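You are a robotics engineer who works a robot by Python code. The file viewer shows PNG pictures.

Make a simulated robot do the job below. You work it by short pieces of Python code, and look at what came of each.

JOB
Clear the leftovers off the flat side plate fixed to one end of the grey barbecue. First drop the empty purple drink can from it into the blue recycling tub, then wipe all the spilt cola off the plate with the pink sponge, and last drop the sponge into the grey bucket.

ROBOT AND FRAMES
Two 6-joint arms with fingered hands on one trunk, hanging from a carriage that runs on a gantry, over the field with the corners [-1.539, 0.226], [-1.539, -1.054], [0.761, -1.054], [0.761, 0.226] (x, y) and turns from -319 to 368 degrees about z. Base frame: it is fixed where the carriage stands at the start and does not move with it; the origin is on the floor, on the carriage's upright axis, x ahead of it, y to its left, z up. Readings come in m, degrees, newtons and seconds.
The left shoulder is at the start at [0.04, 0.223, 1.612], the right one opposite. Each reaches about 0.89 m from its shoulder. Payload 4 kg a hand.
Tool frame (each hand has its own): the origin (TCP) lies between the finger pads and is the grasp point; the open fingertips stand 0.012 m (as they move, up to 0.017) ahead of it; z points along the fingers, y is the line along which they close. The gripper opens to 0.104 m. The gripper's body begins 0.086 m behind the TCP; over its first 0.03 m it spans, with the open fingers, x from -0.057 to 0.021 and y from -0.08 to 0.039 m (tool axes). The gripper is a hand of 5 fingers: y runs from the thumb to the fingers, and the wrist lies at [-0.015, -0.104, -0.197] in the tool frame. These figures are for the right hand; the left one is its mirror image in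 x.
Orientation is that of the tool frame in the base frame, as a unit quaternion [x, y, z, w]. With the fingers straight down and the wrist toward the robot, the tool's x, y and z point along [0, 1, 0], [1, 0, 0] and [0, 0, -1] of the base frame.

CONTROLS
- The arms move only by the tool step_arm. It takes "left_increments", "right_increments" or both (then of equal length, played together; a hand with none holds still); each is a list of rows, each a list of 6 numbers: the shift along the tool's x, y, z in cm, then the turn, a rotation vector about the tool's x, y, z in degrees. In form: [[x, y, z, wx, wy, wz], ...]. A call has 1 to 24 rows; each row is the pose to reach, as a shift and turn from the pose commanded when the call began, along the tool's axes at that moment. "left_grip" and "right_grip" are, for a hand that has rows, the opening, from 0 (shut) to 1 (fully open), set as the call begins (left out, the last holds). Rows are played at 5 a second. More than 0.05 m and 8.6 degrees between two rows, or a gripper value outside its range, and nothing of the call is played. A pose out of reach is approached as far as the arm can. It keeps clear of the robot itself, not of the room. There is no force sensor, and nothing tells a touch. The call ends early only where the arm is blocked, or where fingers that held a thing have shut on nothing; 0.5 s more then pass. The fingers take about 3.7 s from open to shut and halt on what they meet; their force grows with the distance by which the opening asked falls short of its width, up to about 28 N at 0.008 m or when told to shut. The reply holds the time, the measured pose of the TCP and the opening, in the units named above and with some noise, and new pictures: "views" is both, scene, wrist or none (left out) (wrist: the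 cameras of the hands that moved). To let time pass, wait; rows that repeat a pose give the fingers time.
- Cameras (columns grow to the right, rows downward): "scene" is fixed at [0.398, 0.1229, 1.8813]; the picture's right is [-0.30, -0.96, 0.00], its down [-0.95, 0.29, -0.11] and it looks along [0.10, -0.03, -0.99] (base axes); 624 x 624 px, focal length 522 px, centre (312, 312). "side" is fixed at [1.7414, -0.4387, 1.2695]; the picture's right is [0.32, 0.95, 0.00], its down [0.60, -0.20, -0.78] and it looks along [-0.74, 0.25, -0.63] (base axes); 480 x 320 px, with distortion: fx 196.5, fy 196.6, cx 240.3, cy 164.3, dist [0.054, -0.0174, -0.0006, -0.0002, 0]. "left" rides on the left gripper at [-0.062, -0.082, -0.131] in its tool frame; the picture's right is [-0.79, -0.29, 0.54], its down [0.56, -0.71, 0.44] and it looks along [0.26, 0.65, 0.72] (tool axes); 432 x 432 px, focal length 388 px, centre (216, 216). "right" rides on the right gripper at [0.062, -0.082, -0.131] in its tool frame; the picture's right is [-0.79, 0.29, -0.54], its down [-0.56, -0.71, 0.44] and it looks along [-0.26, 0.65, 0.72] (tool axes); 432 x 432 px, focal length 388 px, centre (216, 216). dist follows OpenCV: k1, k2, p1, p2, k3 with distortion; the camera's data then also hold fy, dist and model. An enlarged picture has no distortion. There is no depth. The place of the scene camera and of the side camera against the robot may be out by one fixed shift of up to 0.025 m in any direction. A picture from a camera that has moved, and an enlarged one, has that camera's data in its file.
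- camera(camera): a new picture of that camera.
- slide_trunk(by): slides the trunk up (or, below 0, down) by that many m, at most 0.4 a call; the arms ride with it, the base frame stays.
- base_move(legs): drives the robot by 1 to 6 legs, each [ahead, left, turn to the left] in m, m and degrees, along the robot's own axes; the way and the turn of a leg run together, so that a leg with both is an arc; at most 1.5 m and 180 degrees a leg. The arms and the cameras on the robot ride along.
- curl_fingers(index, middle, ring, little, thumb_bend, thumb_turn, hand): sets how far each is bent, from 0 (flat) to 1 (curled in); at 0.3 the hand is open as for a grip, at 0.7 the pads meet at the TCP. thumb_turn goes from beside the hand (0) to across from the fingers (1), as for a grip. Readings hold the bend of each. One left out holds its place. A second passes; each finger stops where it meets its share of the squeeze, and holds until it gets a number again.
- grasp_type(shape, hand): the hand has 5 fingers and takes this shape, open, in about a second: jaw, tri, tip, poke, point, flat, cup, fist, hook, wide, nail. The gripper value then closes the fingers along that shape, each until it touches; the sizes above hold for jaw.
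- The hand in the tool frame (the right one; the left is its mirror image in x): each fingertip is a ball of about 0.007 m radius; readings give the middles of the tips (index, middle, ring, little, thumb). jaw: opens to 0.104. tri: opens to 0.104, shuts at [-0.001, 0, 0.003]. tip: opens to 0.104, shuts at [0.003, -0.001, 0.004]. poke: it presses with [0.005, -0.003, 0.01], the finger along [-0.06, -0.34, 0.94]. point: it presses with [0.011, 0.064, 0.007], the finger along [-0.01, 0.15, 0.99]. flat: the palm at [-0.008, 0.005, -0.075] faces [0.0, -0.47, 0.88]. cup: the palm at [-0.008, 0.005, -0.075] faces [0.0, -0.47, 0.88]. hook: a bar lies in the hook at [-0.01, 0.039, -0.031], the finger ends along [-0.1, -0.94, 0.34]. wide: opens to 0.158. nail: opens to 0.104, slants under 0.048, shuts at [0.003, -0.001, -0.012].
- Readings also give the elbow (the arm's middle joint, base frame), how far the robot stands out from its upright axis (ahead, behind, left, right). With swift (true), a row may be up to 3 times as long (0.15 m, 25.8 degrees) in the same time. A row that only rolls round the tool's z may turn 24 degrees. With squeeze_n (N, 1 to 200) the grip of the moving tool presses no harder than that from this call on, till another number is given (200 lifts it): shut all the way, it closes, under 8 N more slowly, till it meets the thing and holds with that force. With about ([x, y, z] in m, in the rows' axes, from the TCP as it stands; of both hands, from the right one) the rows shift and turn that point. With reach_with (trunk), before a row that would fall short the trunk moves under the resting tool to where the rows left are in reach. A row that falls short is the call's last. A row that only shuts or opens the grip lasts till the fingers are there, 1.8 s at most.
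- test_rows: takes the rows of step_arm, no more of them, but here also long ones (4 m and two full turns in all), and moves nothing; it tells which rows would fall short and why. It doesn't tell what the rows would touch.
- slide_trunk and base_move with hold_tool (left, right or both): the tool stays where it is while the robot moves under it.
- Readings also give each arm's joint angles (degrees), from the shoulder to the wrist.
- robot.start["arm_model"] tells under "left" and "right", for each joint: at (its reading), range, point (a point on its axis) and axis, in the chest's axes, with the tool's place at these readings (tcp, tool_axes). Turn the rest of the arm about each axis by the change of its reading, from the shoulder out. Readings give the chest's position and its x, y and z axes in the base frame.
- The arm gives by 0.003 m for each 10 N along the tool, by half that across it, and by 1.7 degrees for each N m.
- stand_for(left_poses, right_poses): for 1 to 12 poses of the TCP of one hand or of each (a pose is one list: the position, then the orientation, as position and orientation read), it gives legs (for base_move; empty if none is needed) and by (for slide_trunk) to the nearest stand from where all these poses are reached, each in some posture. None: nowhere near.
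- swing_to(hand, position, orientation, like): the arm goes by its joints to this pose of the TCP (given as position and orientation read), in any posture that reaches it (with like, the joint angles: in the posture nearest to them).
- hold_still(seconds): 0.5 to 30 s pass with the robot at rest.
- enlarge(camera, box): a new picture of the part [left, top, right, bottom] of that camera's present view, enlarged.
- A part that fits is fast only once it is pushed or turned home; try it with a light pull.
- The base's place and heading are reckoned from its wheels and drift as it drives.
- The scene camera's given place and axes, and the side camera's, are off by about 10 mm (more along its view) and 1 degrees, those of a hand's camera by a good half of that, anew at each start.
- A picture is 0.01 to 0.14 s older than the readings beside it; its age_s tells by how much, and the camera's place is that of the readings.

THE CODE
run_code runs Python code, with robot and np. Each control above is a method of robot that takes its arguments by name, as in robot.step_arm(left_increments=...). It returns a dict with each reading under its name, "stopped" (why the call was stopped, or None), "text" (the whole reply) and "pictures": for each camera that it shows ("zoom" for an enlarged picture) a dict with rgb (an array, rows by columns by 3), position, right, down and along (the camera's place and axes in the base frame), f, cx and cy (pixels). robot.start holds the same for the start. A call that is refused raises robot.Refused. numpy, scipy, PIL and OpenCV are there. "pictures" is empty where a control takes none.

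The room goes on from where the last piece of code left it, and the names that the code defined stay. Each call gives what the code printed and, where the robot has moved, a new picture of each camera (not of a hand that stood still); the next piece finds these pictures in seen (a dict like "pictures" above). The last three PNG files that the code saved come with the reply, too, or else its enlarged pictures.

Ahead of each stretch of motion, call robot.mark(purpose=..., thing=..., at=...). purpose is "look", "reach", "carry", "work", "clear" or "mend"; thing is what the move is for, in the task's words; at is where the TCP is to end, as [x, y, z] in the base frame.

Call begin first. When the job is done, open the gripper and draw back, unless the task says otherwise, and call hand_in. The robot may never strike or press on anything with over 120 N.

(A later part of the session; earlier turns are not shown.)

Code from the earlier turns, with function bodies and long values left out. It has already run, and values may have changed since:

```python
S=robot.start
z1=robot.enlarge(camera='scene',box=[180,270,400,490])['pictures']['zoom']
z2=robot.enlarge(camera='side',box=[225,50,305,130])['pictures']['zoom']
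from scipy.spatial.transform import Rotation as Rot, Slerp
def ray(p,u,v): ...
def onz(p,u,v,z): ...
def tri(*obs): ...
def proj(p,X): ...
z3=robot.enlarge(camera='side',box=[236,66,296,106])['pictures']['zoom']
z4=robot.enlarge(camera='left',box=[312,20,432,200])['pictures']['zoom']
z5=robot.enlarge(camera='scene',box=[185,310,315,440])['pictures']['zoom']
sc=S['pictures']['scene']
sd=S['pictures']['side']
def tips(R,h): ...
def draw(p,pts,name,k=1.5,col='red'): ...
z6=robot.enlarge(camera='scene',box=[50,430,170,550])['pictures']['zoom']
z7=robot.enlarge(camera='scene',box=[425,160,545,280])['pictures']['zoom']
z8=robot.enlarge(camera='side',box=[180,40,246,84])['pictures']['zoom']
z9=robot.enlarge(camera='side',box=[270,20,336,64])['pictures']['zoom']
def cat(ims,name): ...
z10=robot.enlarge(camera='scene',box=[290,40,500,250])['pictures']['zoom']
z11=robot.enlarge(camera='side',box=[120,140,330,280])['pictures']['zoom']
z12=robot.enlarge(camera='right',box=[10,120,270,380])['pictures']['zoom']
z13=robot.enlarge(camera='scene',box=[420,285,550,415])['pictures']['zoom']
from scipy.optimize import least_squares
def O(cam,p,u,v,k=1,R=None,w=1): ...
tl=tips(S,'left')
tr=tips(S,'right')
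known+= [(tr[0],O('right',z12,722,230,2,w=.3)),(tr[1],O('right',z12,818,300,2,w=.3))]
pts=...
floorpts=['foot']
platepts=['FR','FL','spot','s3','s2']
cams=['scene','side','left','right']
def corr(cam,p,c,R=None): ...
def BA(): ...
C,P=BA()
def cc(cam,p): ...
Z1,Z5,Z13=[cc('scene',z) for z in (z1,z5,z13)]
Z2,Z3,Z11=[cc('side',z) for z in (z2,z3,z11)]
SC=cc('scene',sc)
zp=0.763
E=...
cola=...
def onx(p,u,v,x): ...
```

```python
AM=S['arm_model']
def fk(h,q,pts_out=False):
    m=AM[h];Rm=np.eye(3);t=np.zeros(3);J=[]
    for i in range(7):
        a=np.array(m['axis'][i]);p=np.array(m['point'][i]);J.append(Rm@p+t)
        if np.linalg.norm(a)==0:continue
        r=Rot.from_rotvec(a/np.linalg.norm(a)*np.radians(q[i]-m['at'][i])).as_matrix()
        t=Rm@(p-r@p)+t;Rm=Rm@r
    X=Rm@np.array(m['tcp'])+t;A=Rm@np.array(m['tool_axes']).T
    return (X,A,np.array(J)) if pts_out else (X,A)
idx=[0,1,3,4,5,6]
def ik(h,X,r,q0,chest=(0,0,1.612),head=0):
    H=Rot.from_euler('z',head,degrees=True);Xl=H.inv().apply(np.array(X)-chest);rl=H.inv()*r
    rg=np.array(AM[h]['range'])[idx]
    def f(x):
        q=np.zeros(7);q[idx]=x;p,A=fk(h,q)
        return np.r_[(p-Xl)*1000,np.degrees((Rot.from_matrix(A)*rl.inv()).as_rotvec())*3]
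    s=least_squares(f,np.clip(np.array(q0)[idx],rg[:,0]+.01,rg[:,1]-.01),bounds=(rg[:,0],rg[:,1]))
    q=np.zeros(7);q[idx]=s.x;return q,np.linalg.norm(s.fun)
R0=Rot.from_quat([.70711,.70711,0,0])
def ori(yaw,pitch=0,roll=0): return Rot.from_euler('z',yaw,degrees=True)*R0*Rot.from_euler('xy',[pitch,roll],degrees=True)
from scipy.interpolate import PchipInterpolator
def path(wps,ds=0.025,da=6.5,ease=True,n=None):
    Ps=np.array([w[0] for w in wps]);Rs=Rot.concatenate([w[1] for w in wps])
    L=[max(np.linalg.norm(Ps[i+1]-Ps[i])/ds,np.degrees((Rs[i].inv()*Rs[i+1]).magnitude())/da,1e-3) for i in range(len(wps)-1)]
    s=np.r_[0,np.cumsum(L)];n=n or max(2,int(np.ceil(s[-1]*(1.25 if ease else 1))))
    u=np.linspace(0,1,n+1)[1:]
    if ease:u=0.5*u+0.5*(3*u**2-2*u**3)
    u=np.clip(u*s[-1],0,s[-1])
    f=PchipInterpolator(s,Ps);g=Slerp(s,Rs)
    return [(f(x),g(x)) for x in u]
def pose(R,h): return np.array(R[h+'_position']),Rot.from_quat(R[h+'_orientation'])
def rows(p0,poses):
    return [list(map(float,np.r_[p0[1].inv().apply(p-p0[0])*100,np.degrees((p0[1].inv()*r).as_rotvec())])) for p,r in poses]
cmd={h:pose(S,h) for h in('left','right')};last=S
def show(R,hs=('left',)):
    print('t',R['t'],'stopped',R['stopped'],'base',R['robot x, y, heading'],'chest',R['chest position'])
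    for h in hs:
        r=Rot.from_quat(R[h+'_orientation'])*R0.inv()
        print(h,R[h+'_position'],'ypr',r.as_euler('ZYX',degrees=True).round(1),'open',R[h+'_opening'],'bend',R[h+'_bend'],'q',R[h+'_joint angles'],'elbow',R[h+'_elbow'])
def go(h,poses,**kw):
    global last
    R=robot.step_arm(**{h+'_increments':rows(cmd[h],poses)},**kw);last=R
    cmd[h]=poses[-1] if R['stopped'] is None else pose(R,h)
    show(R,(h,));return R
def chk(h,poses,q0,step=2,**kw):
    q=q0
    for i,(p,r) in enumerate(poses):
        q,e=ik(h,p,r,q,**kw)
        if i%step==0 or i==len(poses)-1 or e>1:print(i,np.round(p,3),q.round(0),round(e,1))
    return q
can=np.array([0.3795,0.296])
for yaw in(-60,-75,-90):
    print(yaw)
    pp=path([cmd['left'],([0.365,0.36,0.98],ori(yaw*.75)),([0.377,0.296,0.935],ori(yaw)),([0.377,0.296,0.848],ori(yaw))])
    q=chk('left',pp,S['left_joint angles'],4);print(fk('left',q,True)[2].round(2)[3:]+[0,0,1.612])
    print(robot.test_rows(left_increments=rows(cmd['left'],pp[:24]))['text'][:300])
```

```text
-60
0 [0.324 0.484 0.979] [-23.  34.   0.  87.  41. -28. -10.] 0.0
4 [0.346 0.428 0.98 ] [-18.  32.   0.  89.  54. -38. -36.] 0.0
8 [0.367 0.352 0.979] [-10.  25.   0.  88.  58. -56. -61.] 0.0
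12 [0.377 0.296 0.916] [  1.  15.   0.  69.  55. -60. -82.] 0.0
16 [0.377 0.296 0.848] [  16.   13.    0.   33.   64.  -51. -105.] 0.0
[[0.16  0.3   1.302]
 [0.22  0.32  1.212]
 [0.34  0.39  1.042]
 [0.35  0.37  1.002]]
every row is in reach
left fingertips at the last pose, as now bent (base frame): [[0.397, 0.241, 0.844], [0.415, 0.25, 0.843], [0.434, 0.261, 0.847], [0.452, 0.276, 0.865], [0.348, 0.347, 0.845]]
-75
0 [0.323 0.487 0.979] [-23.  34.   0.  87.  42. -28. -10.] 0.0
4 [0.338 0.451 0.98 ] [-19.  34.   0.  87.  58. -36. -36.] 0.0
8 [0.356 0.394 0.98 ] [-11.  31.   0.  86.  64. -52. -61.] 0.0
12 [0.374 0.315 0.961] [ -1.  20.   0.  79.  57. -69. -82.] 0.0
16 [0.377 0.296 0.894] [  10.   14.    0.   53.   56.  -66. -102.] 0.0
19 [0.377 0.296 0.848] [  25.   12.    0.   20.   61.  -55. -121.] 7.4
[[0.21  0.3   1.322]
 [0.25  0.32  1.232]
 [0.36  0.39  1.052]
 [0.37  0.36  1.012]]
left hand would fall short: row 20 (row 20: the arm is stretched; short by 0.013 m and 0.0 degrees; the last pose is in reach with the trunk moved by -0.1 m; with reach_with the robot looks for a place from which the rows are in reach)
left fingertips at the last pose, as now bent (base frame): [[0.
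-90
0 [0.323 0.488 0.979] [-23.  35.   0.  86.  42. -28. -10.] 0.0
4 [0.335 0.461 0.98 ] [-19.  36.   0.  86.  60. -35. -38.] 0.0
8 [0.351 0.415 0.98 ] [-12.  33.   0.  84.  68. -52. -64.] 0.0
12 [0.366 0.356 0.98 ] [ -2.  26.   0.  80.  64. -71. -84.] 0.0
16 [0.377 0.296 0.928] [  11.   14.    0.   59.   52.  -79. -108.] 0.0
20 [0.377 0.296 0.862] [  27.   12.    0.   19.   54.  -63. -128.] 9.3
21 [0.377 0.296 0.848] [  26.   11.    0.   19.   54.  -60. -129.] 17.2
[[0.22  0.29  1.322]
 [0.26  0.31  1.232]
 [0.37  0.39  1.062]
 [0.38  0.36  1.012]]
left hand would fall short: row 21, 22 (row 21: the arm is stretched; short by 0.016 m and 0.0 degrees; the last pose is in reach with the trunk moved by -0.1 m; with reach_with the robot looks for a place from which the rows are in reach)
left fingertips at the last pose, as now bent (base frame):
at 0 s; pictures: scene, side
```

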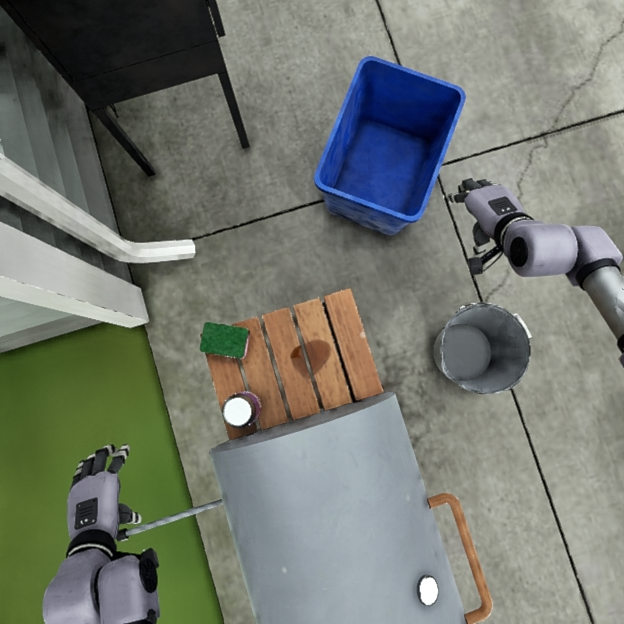

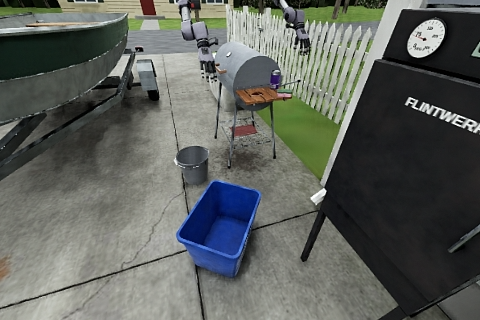

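```python
yaw=-75;rc=ori(yaw)
g=np.r_[can,0.848]-rc.apply([0.003,0,0])
robot.mark(purpose='reach',thing='empty purple drink can',at=g.round(4).tolist())
R=robot.slide_trunk(by=-0.13,hold_tool='left');show(R,('left','right'))
cmd={h:pose(R,h) for h in('left','right')}
pp=path([cmd['left'],([0.365,0.36,0.98],ori(yaw*.75)),([g[0],g[1],0.935],rc)])
R=go('left',pp,views='both')
```

```text
t 2.4 stopped None base [-0.0016, 0.0054, -0.3] chest [-0.001, 0.0008, 1.4823]
left [0.3209, 0.4921, 0.9795] ypr [0. 0. 0.] open 0.1036 bend [0.3, 0.3, 0.3, 0.3, 0.3, 0.98] q [-44.0, 59.7, 0.0, 108.5, 19.2, -24.3, 41.8] elbow [-0.0593, 0.521, 1.335]
right [0.5842, -0.2128, 0.8164] ypr [0. 0. 0.] open 0.1039 bend [0.3, 0.3, 0.3, 0.3, 0.3, 0.98] q [26.9, 6.1, 0.0, 31.6, -164.0, 22.3, 166.2] elbow [0.2222, -0.2602, 1.1894]
t 5.9 stopped None base [-0.0016, 0.0054, -0.3] chest [-0.001, 0.0007, 1.4825]
left [0.3756, 0.2962, 0.9347] ypr [-74.8  -0.1  -0.2] open 0.1036 bend [0.3, 0.3, 0.3, 0.3, 0.3, 0.98] q [-4.3, 23.6, 0.0, 100.7, 58.5, -83.0, -70.9] elbow [0.0483, 0.36, 1.1659]
at 6 s; pictures: scene, right, left, side
```

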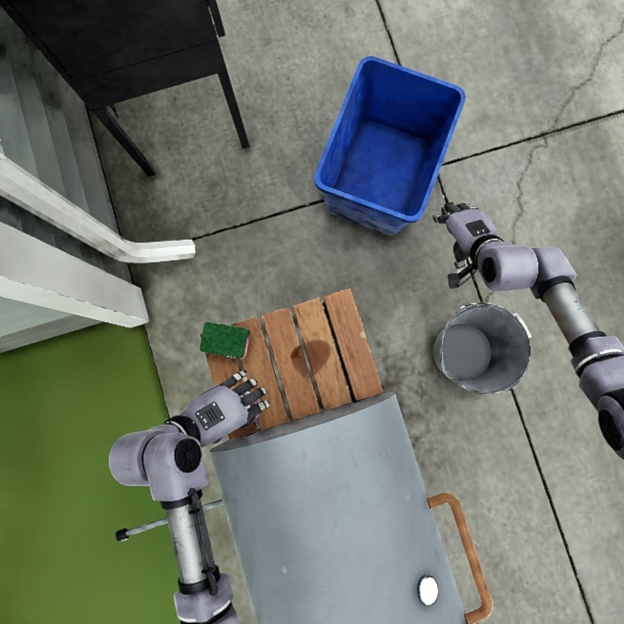

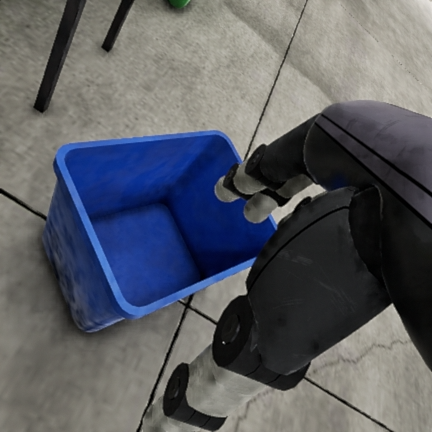

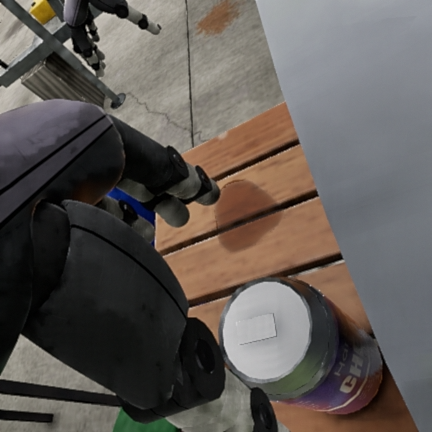

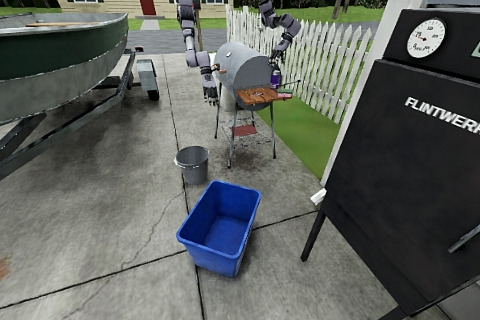

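```python
L1=seen['left'];Lc=cc('left',L1)
print(onz(Lc,265.5,330,0.886))
th=np.linspace(0,2*np.pi,24,endpoint=False)
ring=lambda c,r,z:[[c[0]+r*np.cos(t),c[1]+r*np.sin(t),z] for t in th]
z=robot.enlarge(camera='side',box=[220,20,340,100])['pictures']['zoom']
cat([draw(Lc,ring(can,.026,.886)+ring(can,.033,.768)+list(cola)+[P['spot']],None,2),draw(cc('side',z),[],None,1.8)],'a.png')
pp=path([cmd['left'],(g,rc)],ds=0.015)
q=chk('left',pp,last['left_joint angles'],chest=last['chest position']);print(fk('left',q,True)[2].round(2)[3:]+last['chest position'])
```

```text
[0.37972512 0.2993925  0.886     ]
0 [0.377 0.295 0.928] [ -4.  23.   0.  99.  58. -83. -72.] 0.0
2 [0.377 0.295 0.905] [ -3.  21.   0.  95.  57. -81. -76.] 0.0
4 [0.377 0.295 0.878] [ -2.  19.   0.  89.  56. -79. -80.] 0.0
6 [0.377 0.295 0.855] [ -0.  18.   0.  83.  55. -77. -84.] 0.0
7 [0.377 0.295 0.848] [  0.  18.   0.  81.  55. -76. -85.] 0.0
[[0.069  0.3307 1.1525]
 [0.159  0.3407 1.1125]
 [0.369  0.4007 1.0425]
 [0.369  0.3707 1.0025]]
at 6 s; pictures: a.png
```

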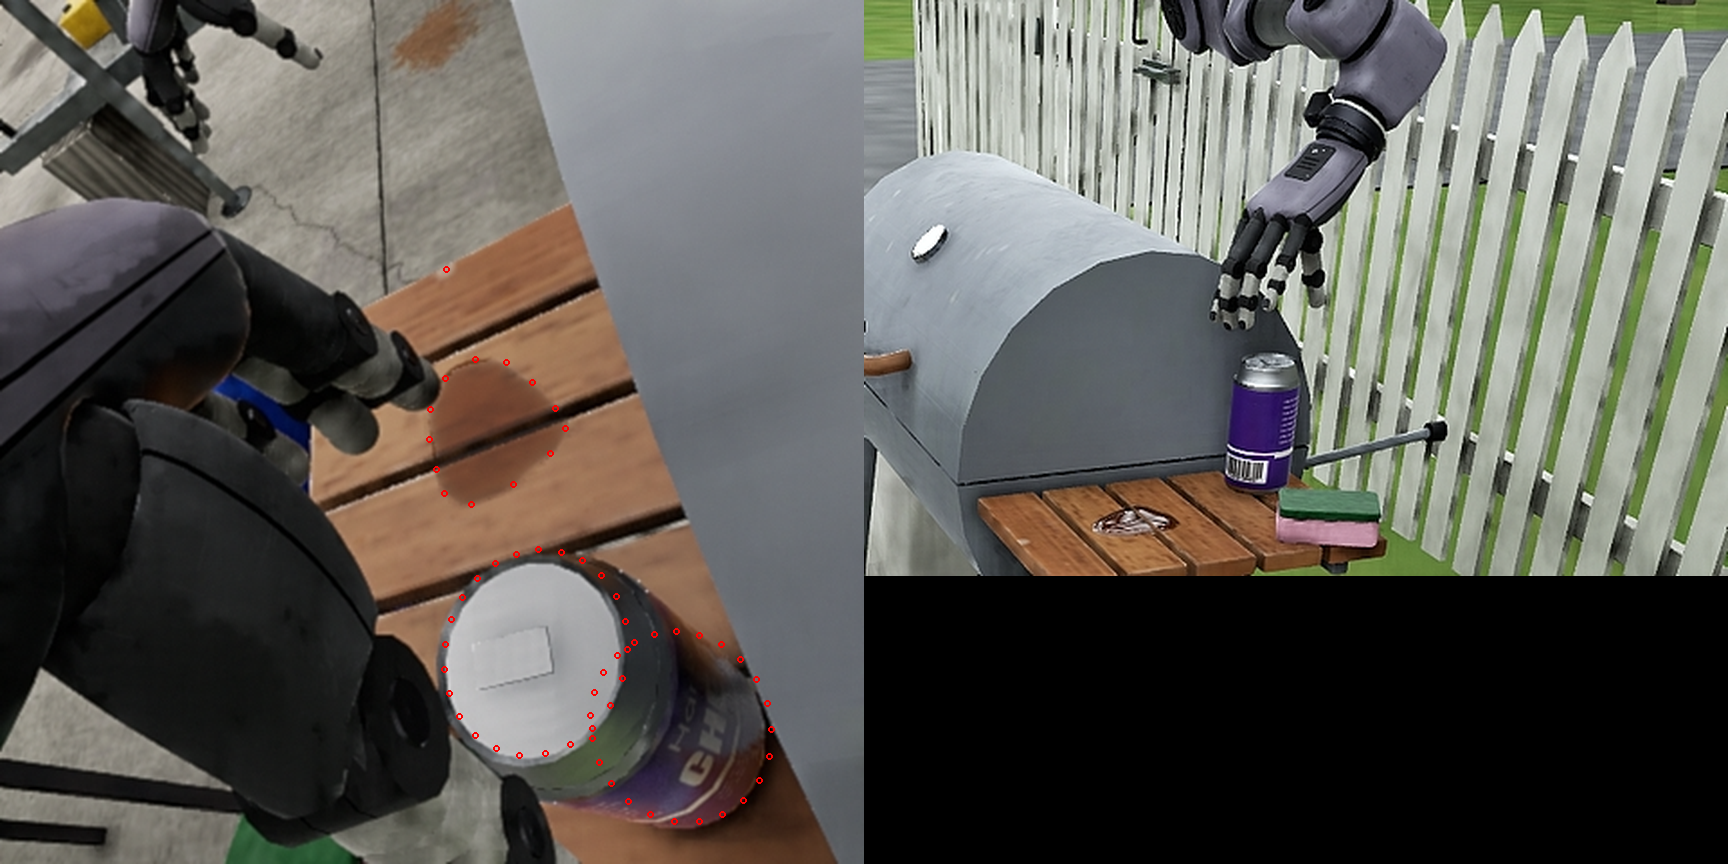

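```python
can=np.array([0.3795,0.2975]);g=np.r_[can,0.850]-rc.apply([0.003,0,0])
robot.mark(purpose='reach',thing='empty purple drink can',at=g.round(4).tolist())
R=go('left',path([cmd['left'],(g,rc)],ds=0.015),views='wrist')
L2=R['pictures']['left']
if R['stopped'] is None:
    R=go('left',[cmd['left']],left_grip=0,squeeze_n=9,views='wrist');print(R['left_fingertips'])
z=robot.enlarge(camera='side',box=[240,50,315,100])['pictures']['zoom']
cat([draw(L2,[],None,1.4),draw(z,[],None,1.9)],'a.png')
```

```text
t 8.0 stopped None base [-0.0016, 0.0054, -0.3] chest [0.002, 0.0009, 1.4815]
left [0.3909, 0.2887, 0.8673] ypr [-74.6  -5.6   0.2] open 0.0993 bend [0.14, 0.28, 0.3, 0.3, 0.26, 0.98] q [0.5, 20.1, 0.0, 82.3, 62.9, -76.4, -85.1] elbow [0.0745, 0.3411, 1.1558]
t 13.5 stopped None base [-0.0016, 0.0054, -0.3] chest [0.0017, 0.001, 1.4814]
left [0.3871, 0.2887, 0.8662] ypr [-74.4  -5.2   0.2] open 0.0553 bend [0.12, 0.26, 0.71, 0.71, 0.7, 1.0] q [0.1, 20.0, 0.0, 82.6, 62.6, -76.1, -85.0] elbow [0.0697, 0.3449, 1.1614]
[[-0.0135, 0.0807, -0.0092], [0.0096, 0.0656, 0.0017], [0.0252, 0.0041, 0.0005], [0.0442, 0.0053, -0.0115], [0.0002, -0.0092, 0.0036]]
at 14 s; pictures: scene, right, left, side, a.png
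```

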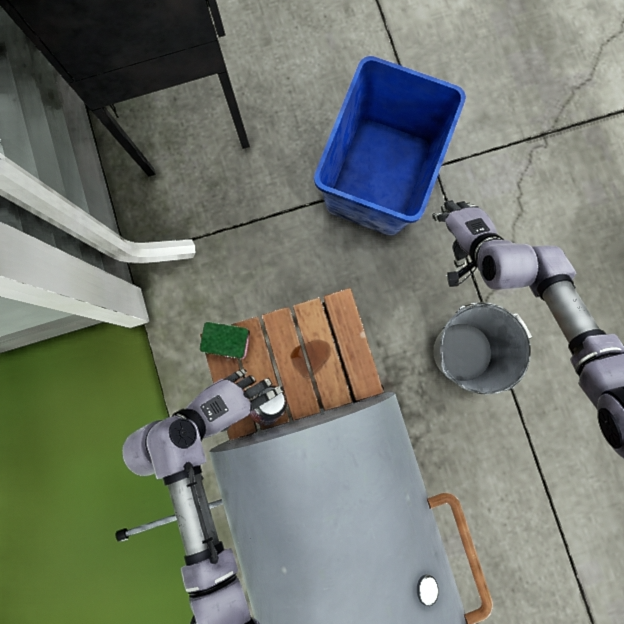

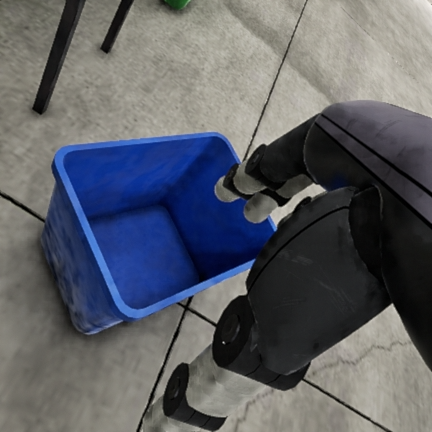

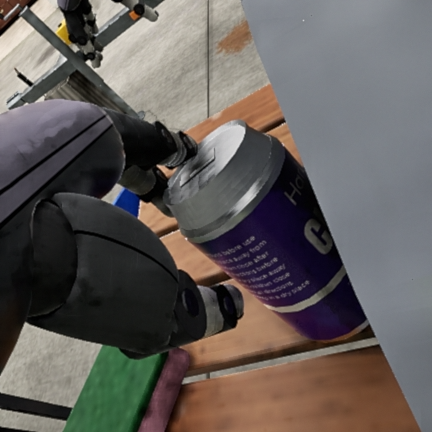

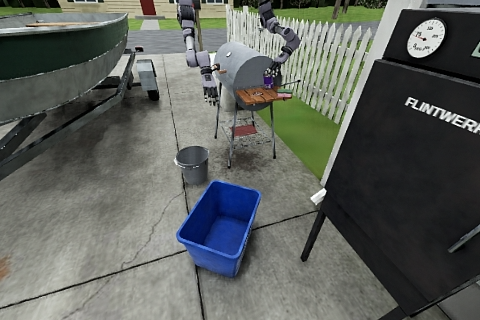

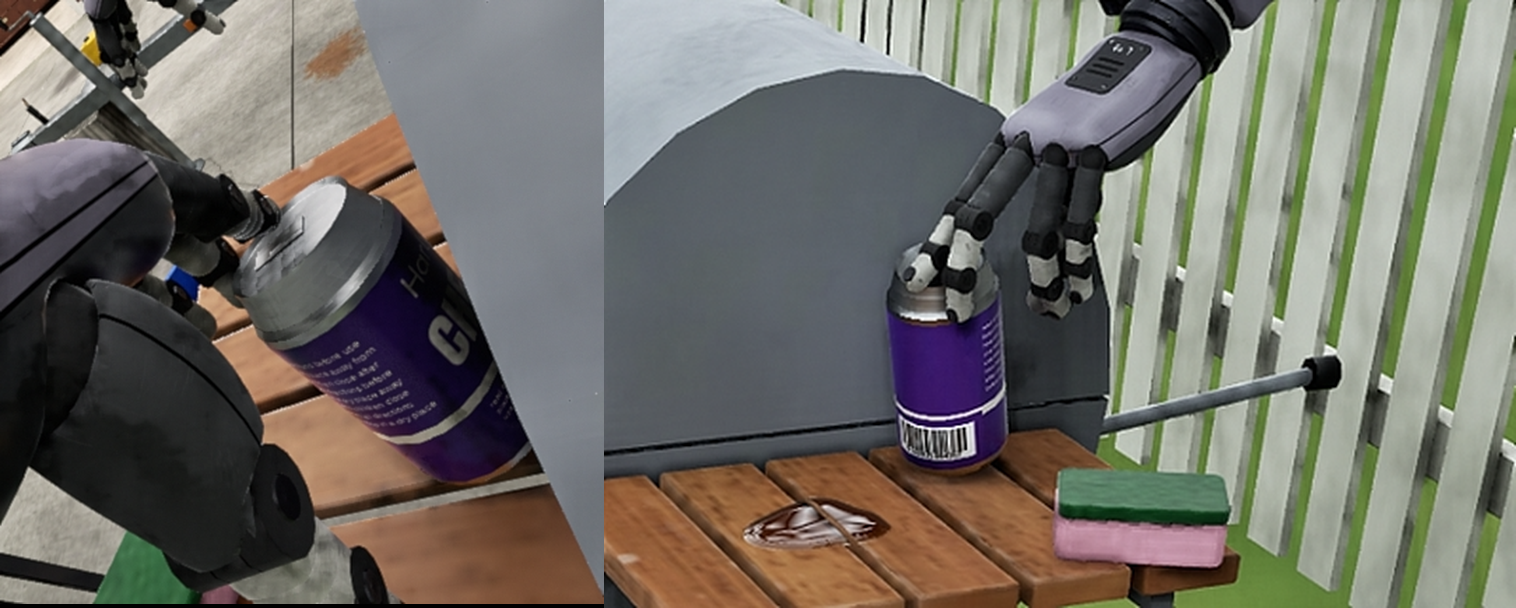

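```python
za=cc('scene',robot.enlarge(camera='scene',box=[205,345,315,455])['pictures']['zoom'])
zb=cc('side',robot.enlarge(camera='side',box=[244,60,298,96])['pictures']['zoom'])
Rr=robot.camera(camera='left');L3=cc('left',Rr['pictures']['left'])
print(Rr.keys())
T=tips(last,'left');print(T.round(4))
draw(za,T,'a.png',1.5);draw(zb,T,'b.png',2.5);draw(L3,T,'c.png',2.2)
print(last['text'])
```

```text
dict_keys(['stopped', 'text', 'taken', 'pictures'])
[[0.3955 0.2085 0.8827]
 [0.414  0.2282 0.8705]
 [0.4125 0.2915 0.8662]
 [0.4308 0.2965 0.8783]
 [0.3849 0.2973 0.8618]]
t: 13.5
left_position: [0.3871, 0.2887, 0.8662]
left_orientation: [0.99, 0.136, 0.008, 0.045]
left_opening: 0.0553
left_shape: jaw
left_bend: [0.12, 0.26, 0.71, 0.71, 0.7, 1.0]
left_fingertips: [[-0.0135, 0.0807, -0.0092], [0.0096, 0.0656, 0.0017], [0.0252, 0.0041, 0.0005], [0.0442, 0.0053, -0.0115], [0.0002, -0.0092, 0.0036]]
left_joint angles: [0.1, 20.0, 0.0, 82.6, 62.6, -76.1, -85.0]
left_elbow: [0.0697, 0.3449, 1.1614]
right_position: [0.5887, -0.2121, 0.8177]
right_orientation: [0.707, 0.707, 0.0, 0.001]
right_opening: 0.1039
right_shape: jaw
right_bend: [0.3, 0.3, 0.3, 0.3, 0.3, 0.98]
right_fingertips: [[0.0107, 0.0582, 0.003], [-0.0099, 0.0586, 0.0043], [-0.0316, 0.0594, 0.0005], [-0.055, 0.0552, -0.0182], [0.0002, -0.0593, 0.0015]]
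right_joint angles: [27.0, 6.0, 0.0, 31.4, -164.0, 22.1, 166.1]
right_elbow: [0.2214, -0.2579, 1.1897]
left joints allow a turn about the tool's z of: [90.0, -240.0]
trunk travel left (down, up): [-0.655, 0.145]
robot x, y, heading: [-0.0016, 0.0054, -0.3]
stands out: [0.664, 0.094, 0.465, 0.334]
chest position: [0.0017, 0.001, 1.4814]
chest axes: [[1.0, 0.0, 0.0024], [0.0, 1.0, 0.0], [-0.0024, 0.0, 1.0]]
at 17 s; pictures: a.png, b.png, c.png
```

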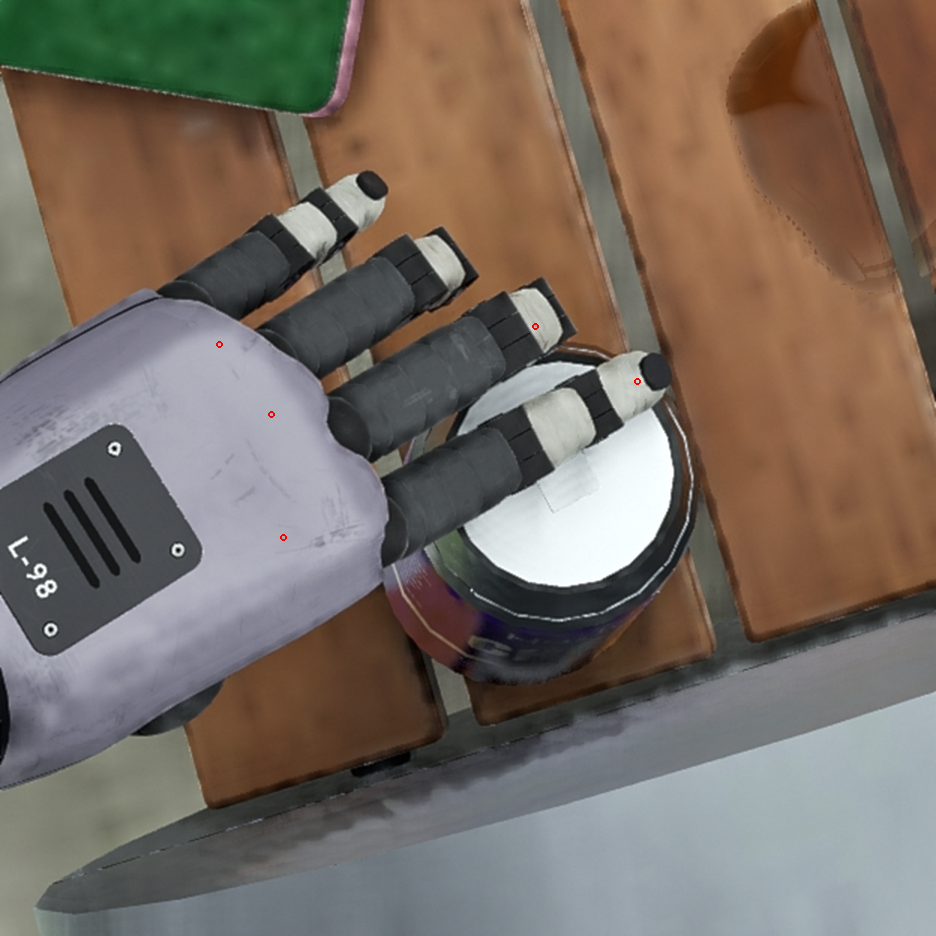

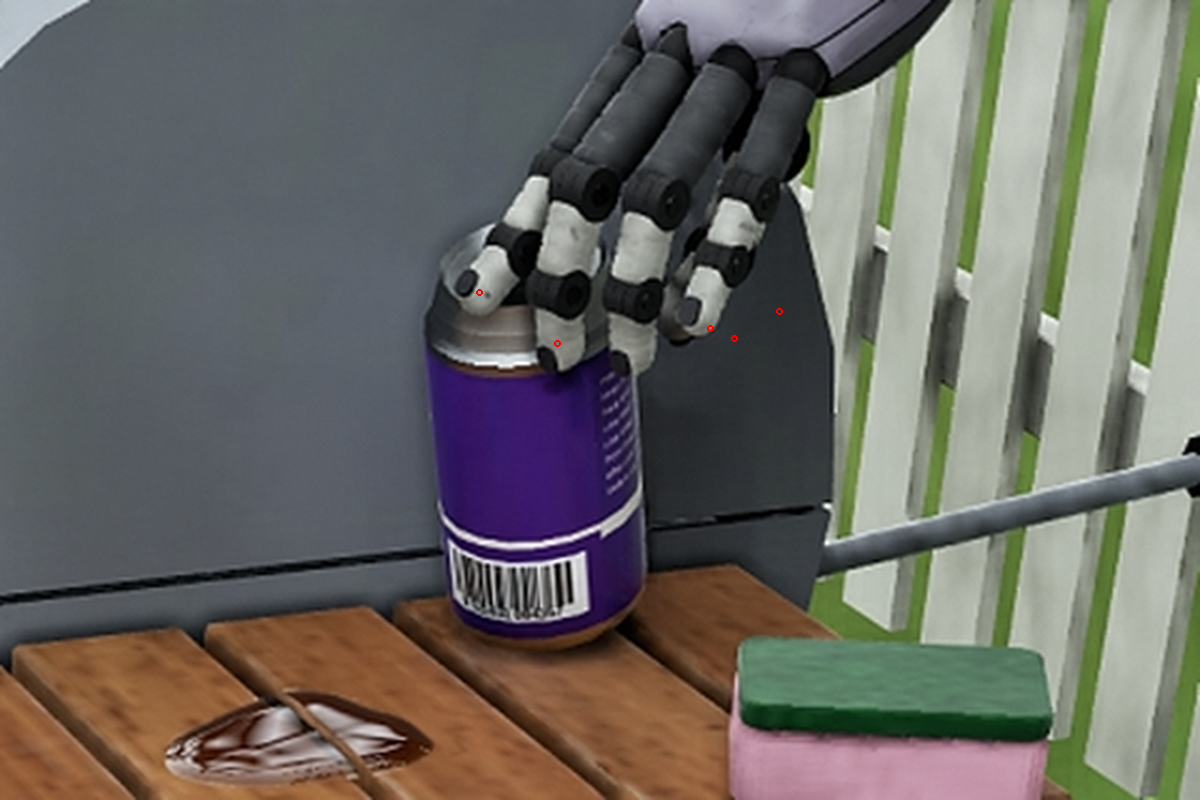

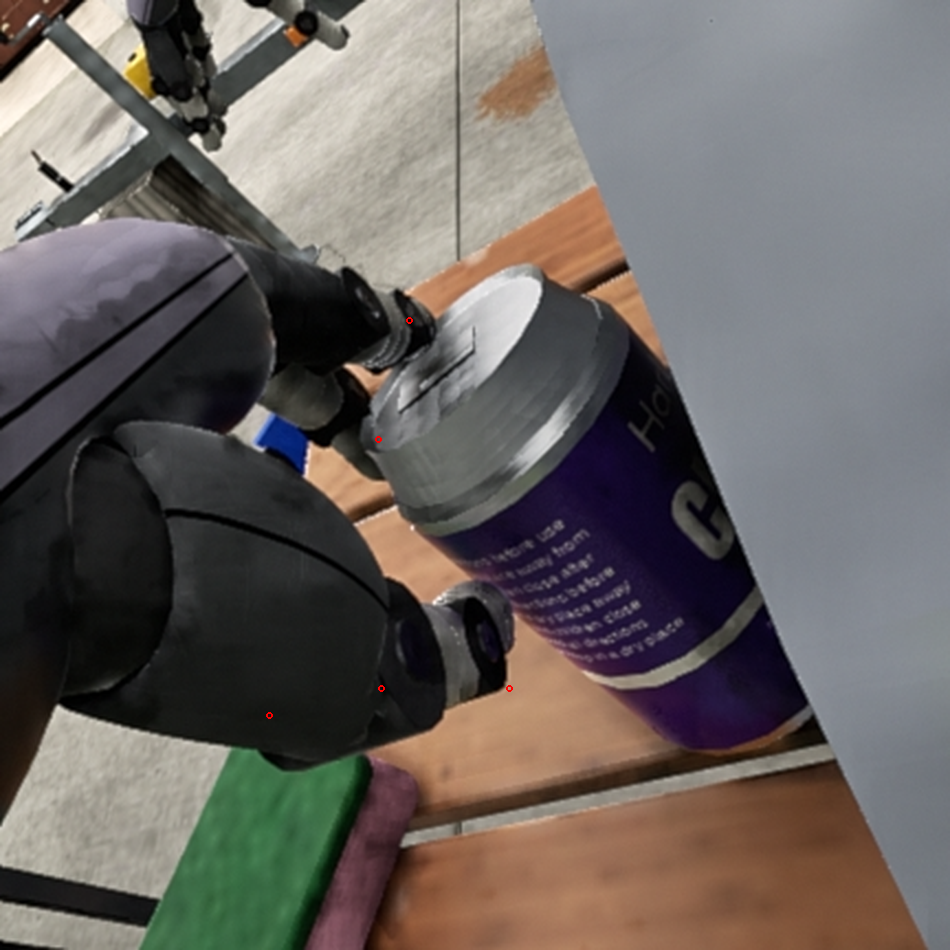

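```python
top=tri((za,568/1.5,473/1.5),(L3,460/2.2,358/2.2));print('top',top)
print('bottom',onz(za,517/1.5,555/1.5,0.775),tri((za,517/1.5,555/1.5),(zb,547/2.5,600/2.5)))
print('cam',L3['position'],L2['position'])
q=last['left_joint angles'];X,A,J=fk('left',q,True);CA=np.array(last['chest axes']).T
print(CA@X+last['chest position'],(Rot.from_matrix(CA@A)*R0.inv()).as_euler('ZYX',degrees=True));print(J@CA.T+last['chest position'])
print(ik('left',g,rc,q,chest=(-0.001,0.0007,1.4825)))
print(ik('left',[0.3756, 0.2962, 0.9347],ori(-74.8),q,chest=(-0.001,0.0007,1.4825)))
print(rows((np.array([0.3766,0.2952,0.935]),rc),[(g,rc)]))
zc=robot.enlarge(camera='side',box=[215,0,335,100])['pictures']['zoom']
zd=robot.enlarge(camera='scene',box=[100,350,330,580])['pictures']['zoom']
draw(zc,[],'a.png',2.5);draw(zd,[],'b.png',1.5)
```

```text
top (array([0.3808, 0.2293, 0.8823]), [0.0002, 0.0002])
bottom [0.36229526 0.25753316 0.775     ] (array([0.3622, 0.2579, 0.7721]), [0.0001, 0.0001])
cam [0.30536313 0.36308891 0.98954368] [0.3061 0.3624 0.9899]
[0.38816826 0.28993261 0.86530333] [-74.42290286  -5.31974344   0.22702143]
[[0.0417     0.1534     1.481496  ]
 [0.0417     0.224      1.481496  ]
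 [0.04203932 0.2593491  1.38451358]
 [0.0733072  0.34168455 1.15831514]
 [0.16756153 0.35632152 1.11848198]
 [0.36904647 0.41147439 1.05205089]
 [0.37916103 0.37586538 1.01139964]]
(array([  0.11996235,  17.8276387 ,   0.        ,  81.7005292 ,
        55.21985796, -76.32098003, -84.74166745]), 2.470749413325158e-13)
(array([ -4.34387838,  23.50951562,   0.        , 100.71214113,
        58.42963186, -82.91706867, -71.03628725]), 1.7264011865943342e-13)
[[0.0396468699974095, -0.14710541696675264, 8.500000000000009, 0.0, 0.0, 0.0]]
at 19 s; pictures: a.png, b.png
```

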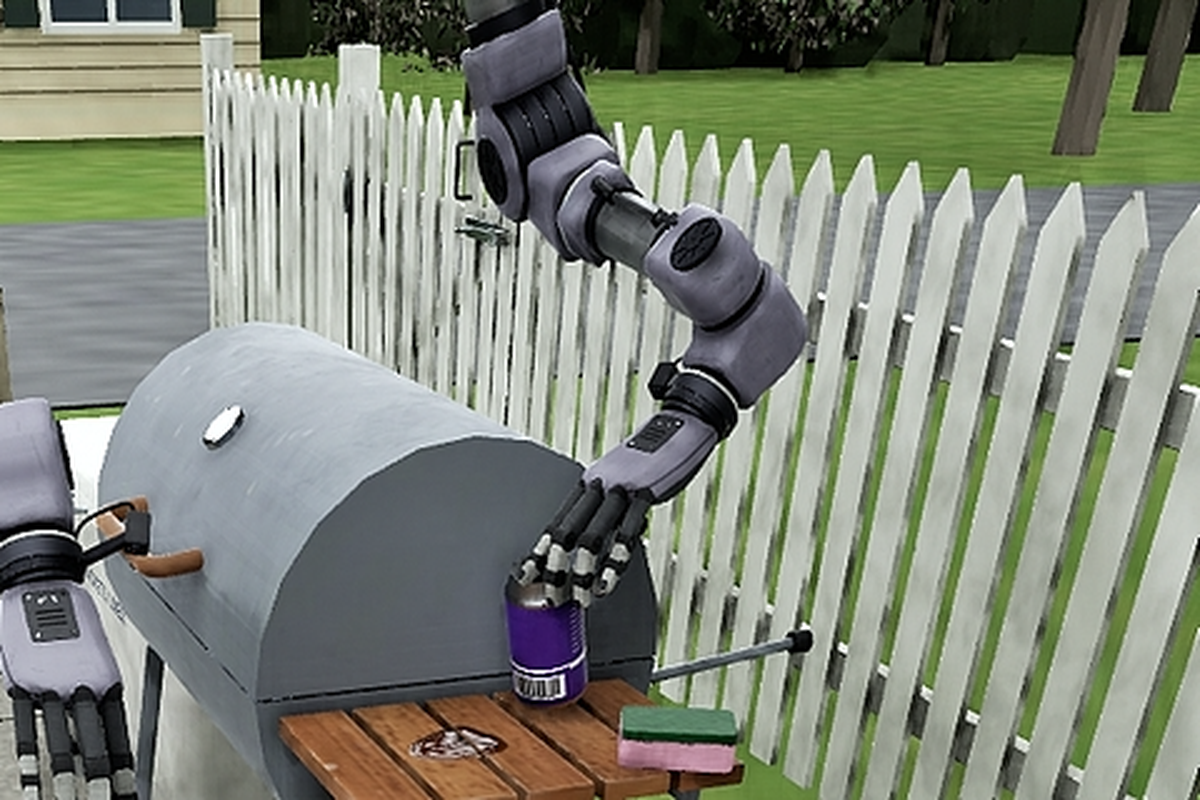

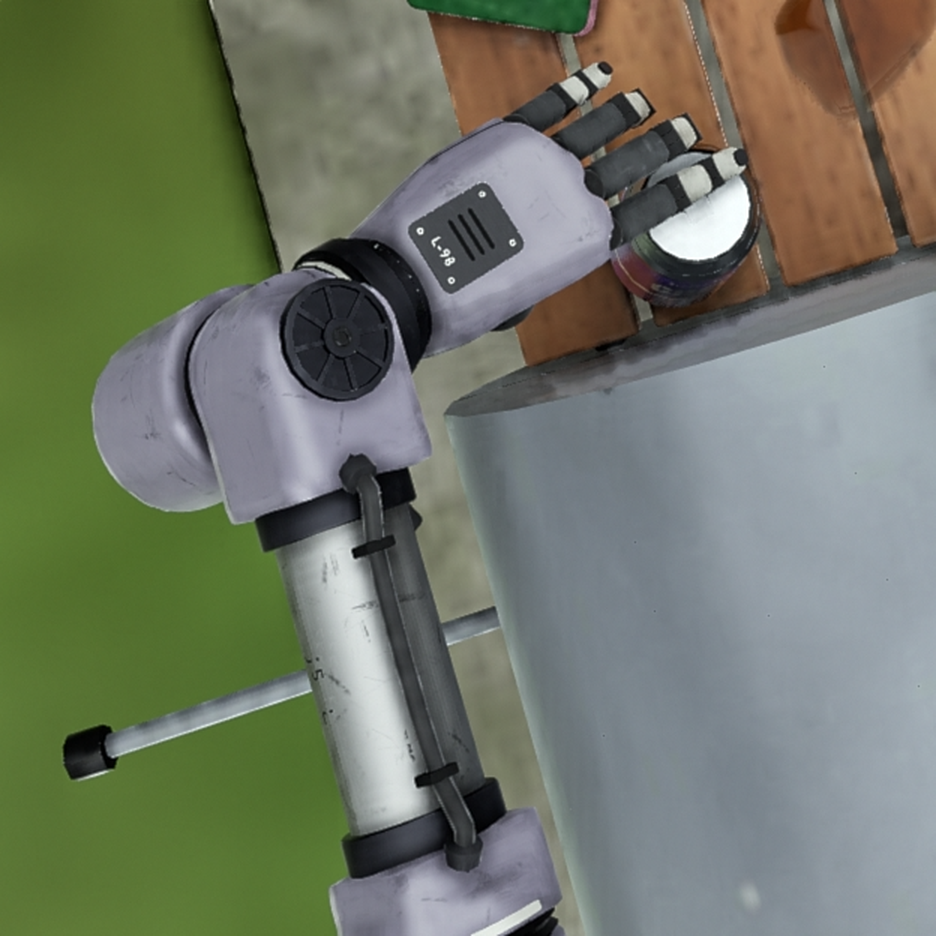

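```python
up=np.array([g[0],g[1],0.915])
robot.mark(purpose='mend',thing='empty purple drink can',at=up.round(4).tolist())
zs=[.004,.008,.012,.016,.020,.024,.028,.032,.036,.040,.045,.051,.058,.065]
R=go('left',[(g+[0,0,z],rc) for z in zs],left_grip=1,views='wrist')
za=cc('scene',robot.enlarge(camera='scene',box=[205,345,315,455])['pictures']['zoom'])
zb=cc('side',robot.enlarge(camera='side',box=[244,60,298,96])['pictures']['zoom'])
cat([draw(za,[],None,1),draw(zb,[],None,2)],'a.png')
```

```text
t 22.7 stopped None base [-0.0016, 0.0054, -0.3] chest [0.0006, -0.0004, 1.4814]
left [0.3757, 0.296, 0.9153] ypr [-75.1   0.    0. ] open 0.1031 bend [0.33, 0.3, 0.3, 0.31, 0.3, 0.98] q [-3.8, 22.3, 0.0, 96.8, 57.7, -81.6, -74.4] elbow [0.0474, 0.3507, 1.163]
at 23 s; pictures: scene, right, left, side, a.png
```

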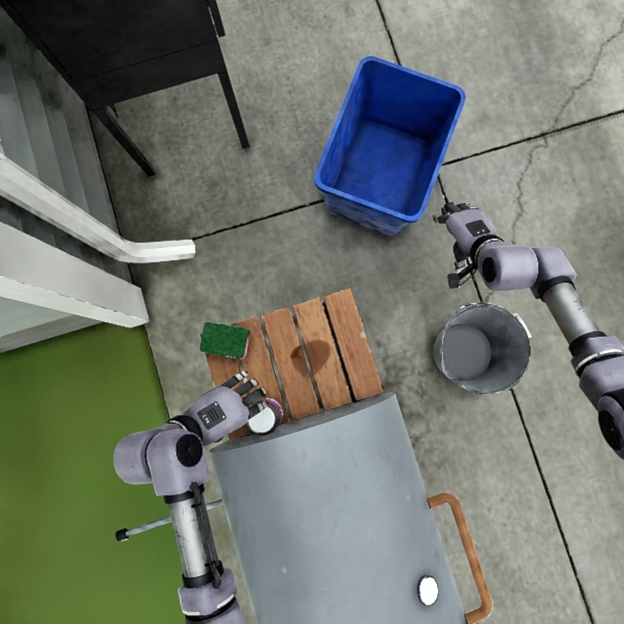

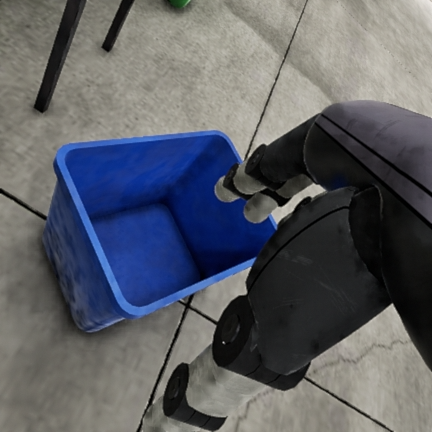

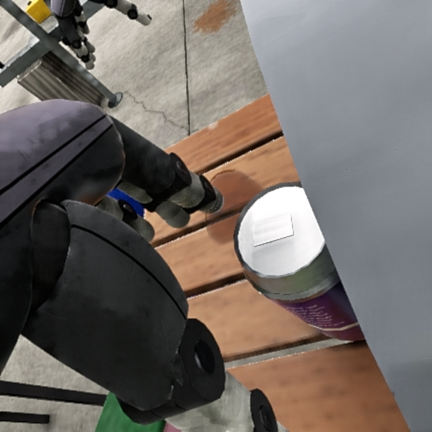

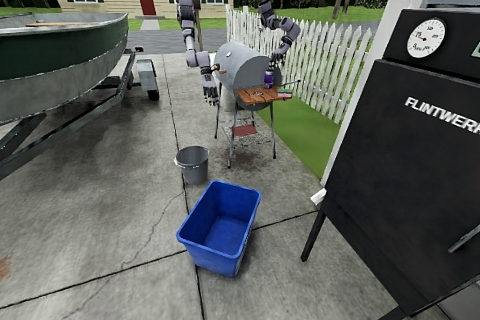

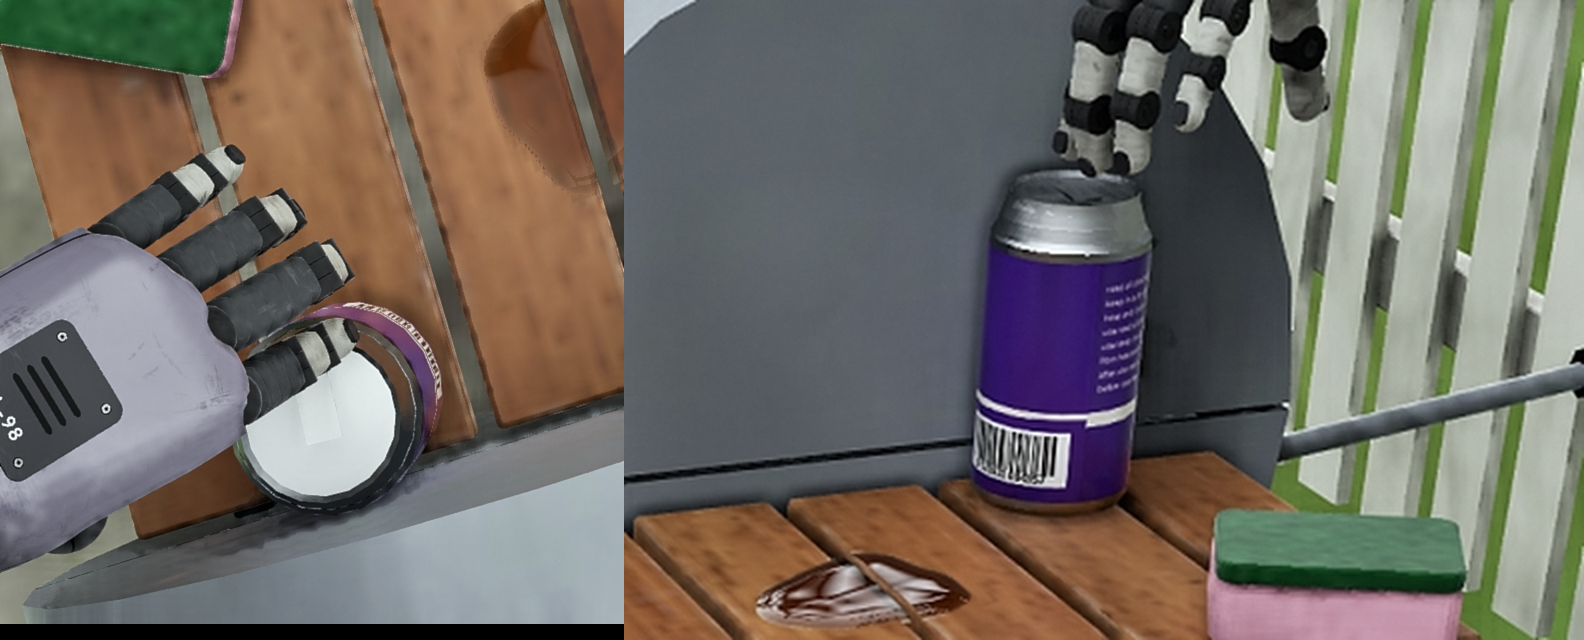

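```python
print(tri((za,320,421),(zb,(1075-624)/2,186/2)))
za=cc('scene',robot.enlarge(camera='scene',box=[215,365,319,469])['pictures']['zoom'])
zb=cc('side',robot.enlarge(camera='side',box=[244,60,298,96])['pictures']['zoom'])
L4=cc('left',robot.camera(camera='left')['pictures']['left'])
c0=np.array([0.352,0.26])
wall=lambda x:[[x,0.187+0.2*np.cos(t),0.78+0.2*np.sin(t)] for t in np.linspace(0,np.pi,40)]
draw(za,ring(c0,.026,.886)+ring(c0,.033,.772)+wall(0.322),'a.png',1.5)
draw(zb,ring(c0,.026,.886)+ring(c0,.033,.772)+wall(0.322),'b.png',2.5)
draw(L4,ring(c0,.026,.886)+ring(c0,.033,.772)+wall(0.322),'c.png',2.2)
print(L4['position'])
```

```text
(array([0.3532, 0.2571, 0.8867]), [0.0001, 0.0001])
[0.29666569 0.36055642 1.04578241]
at 23 s; pictures: a.png, b.png, c.png
```

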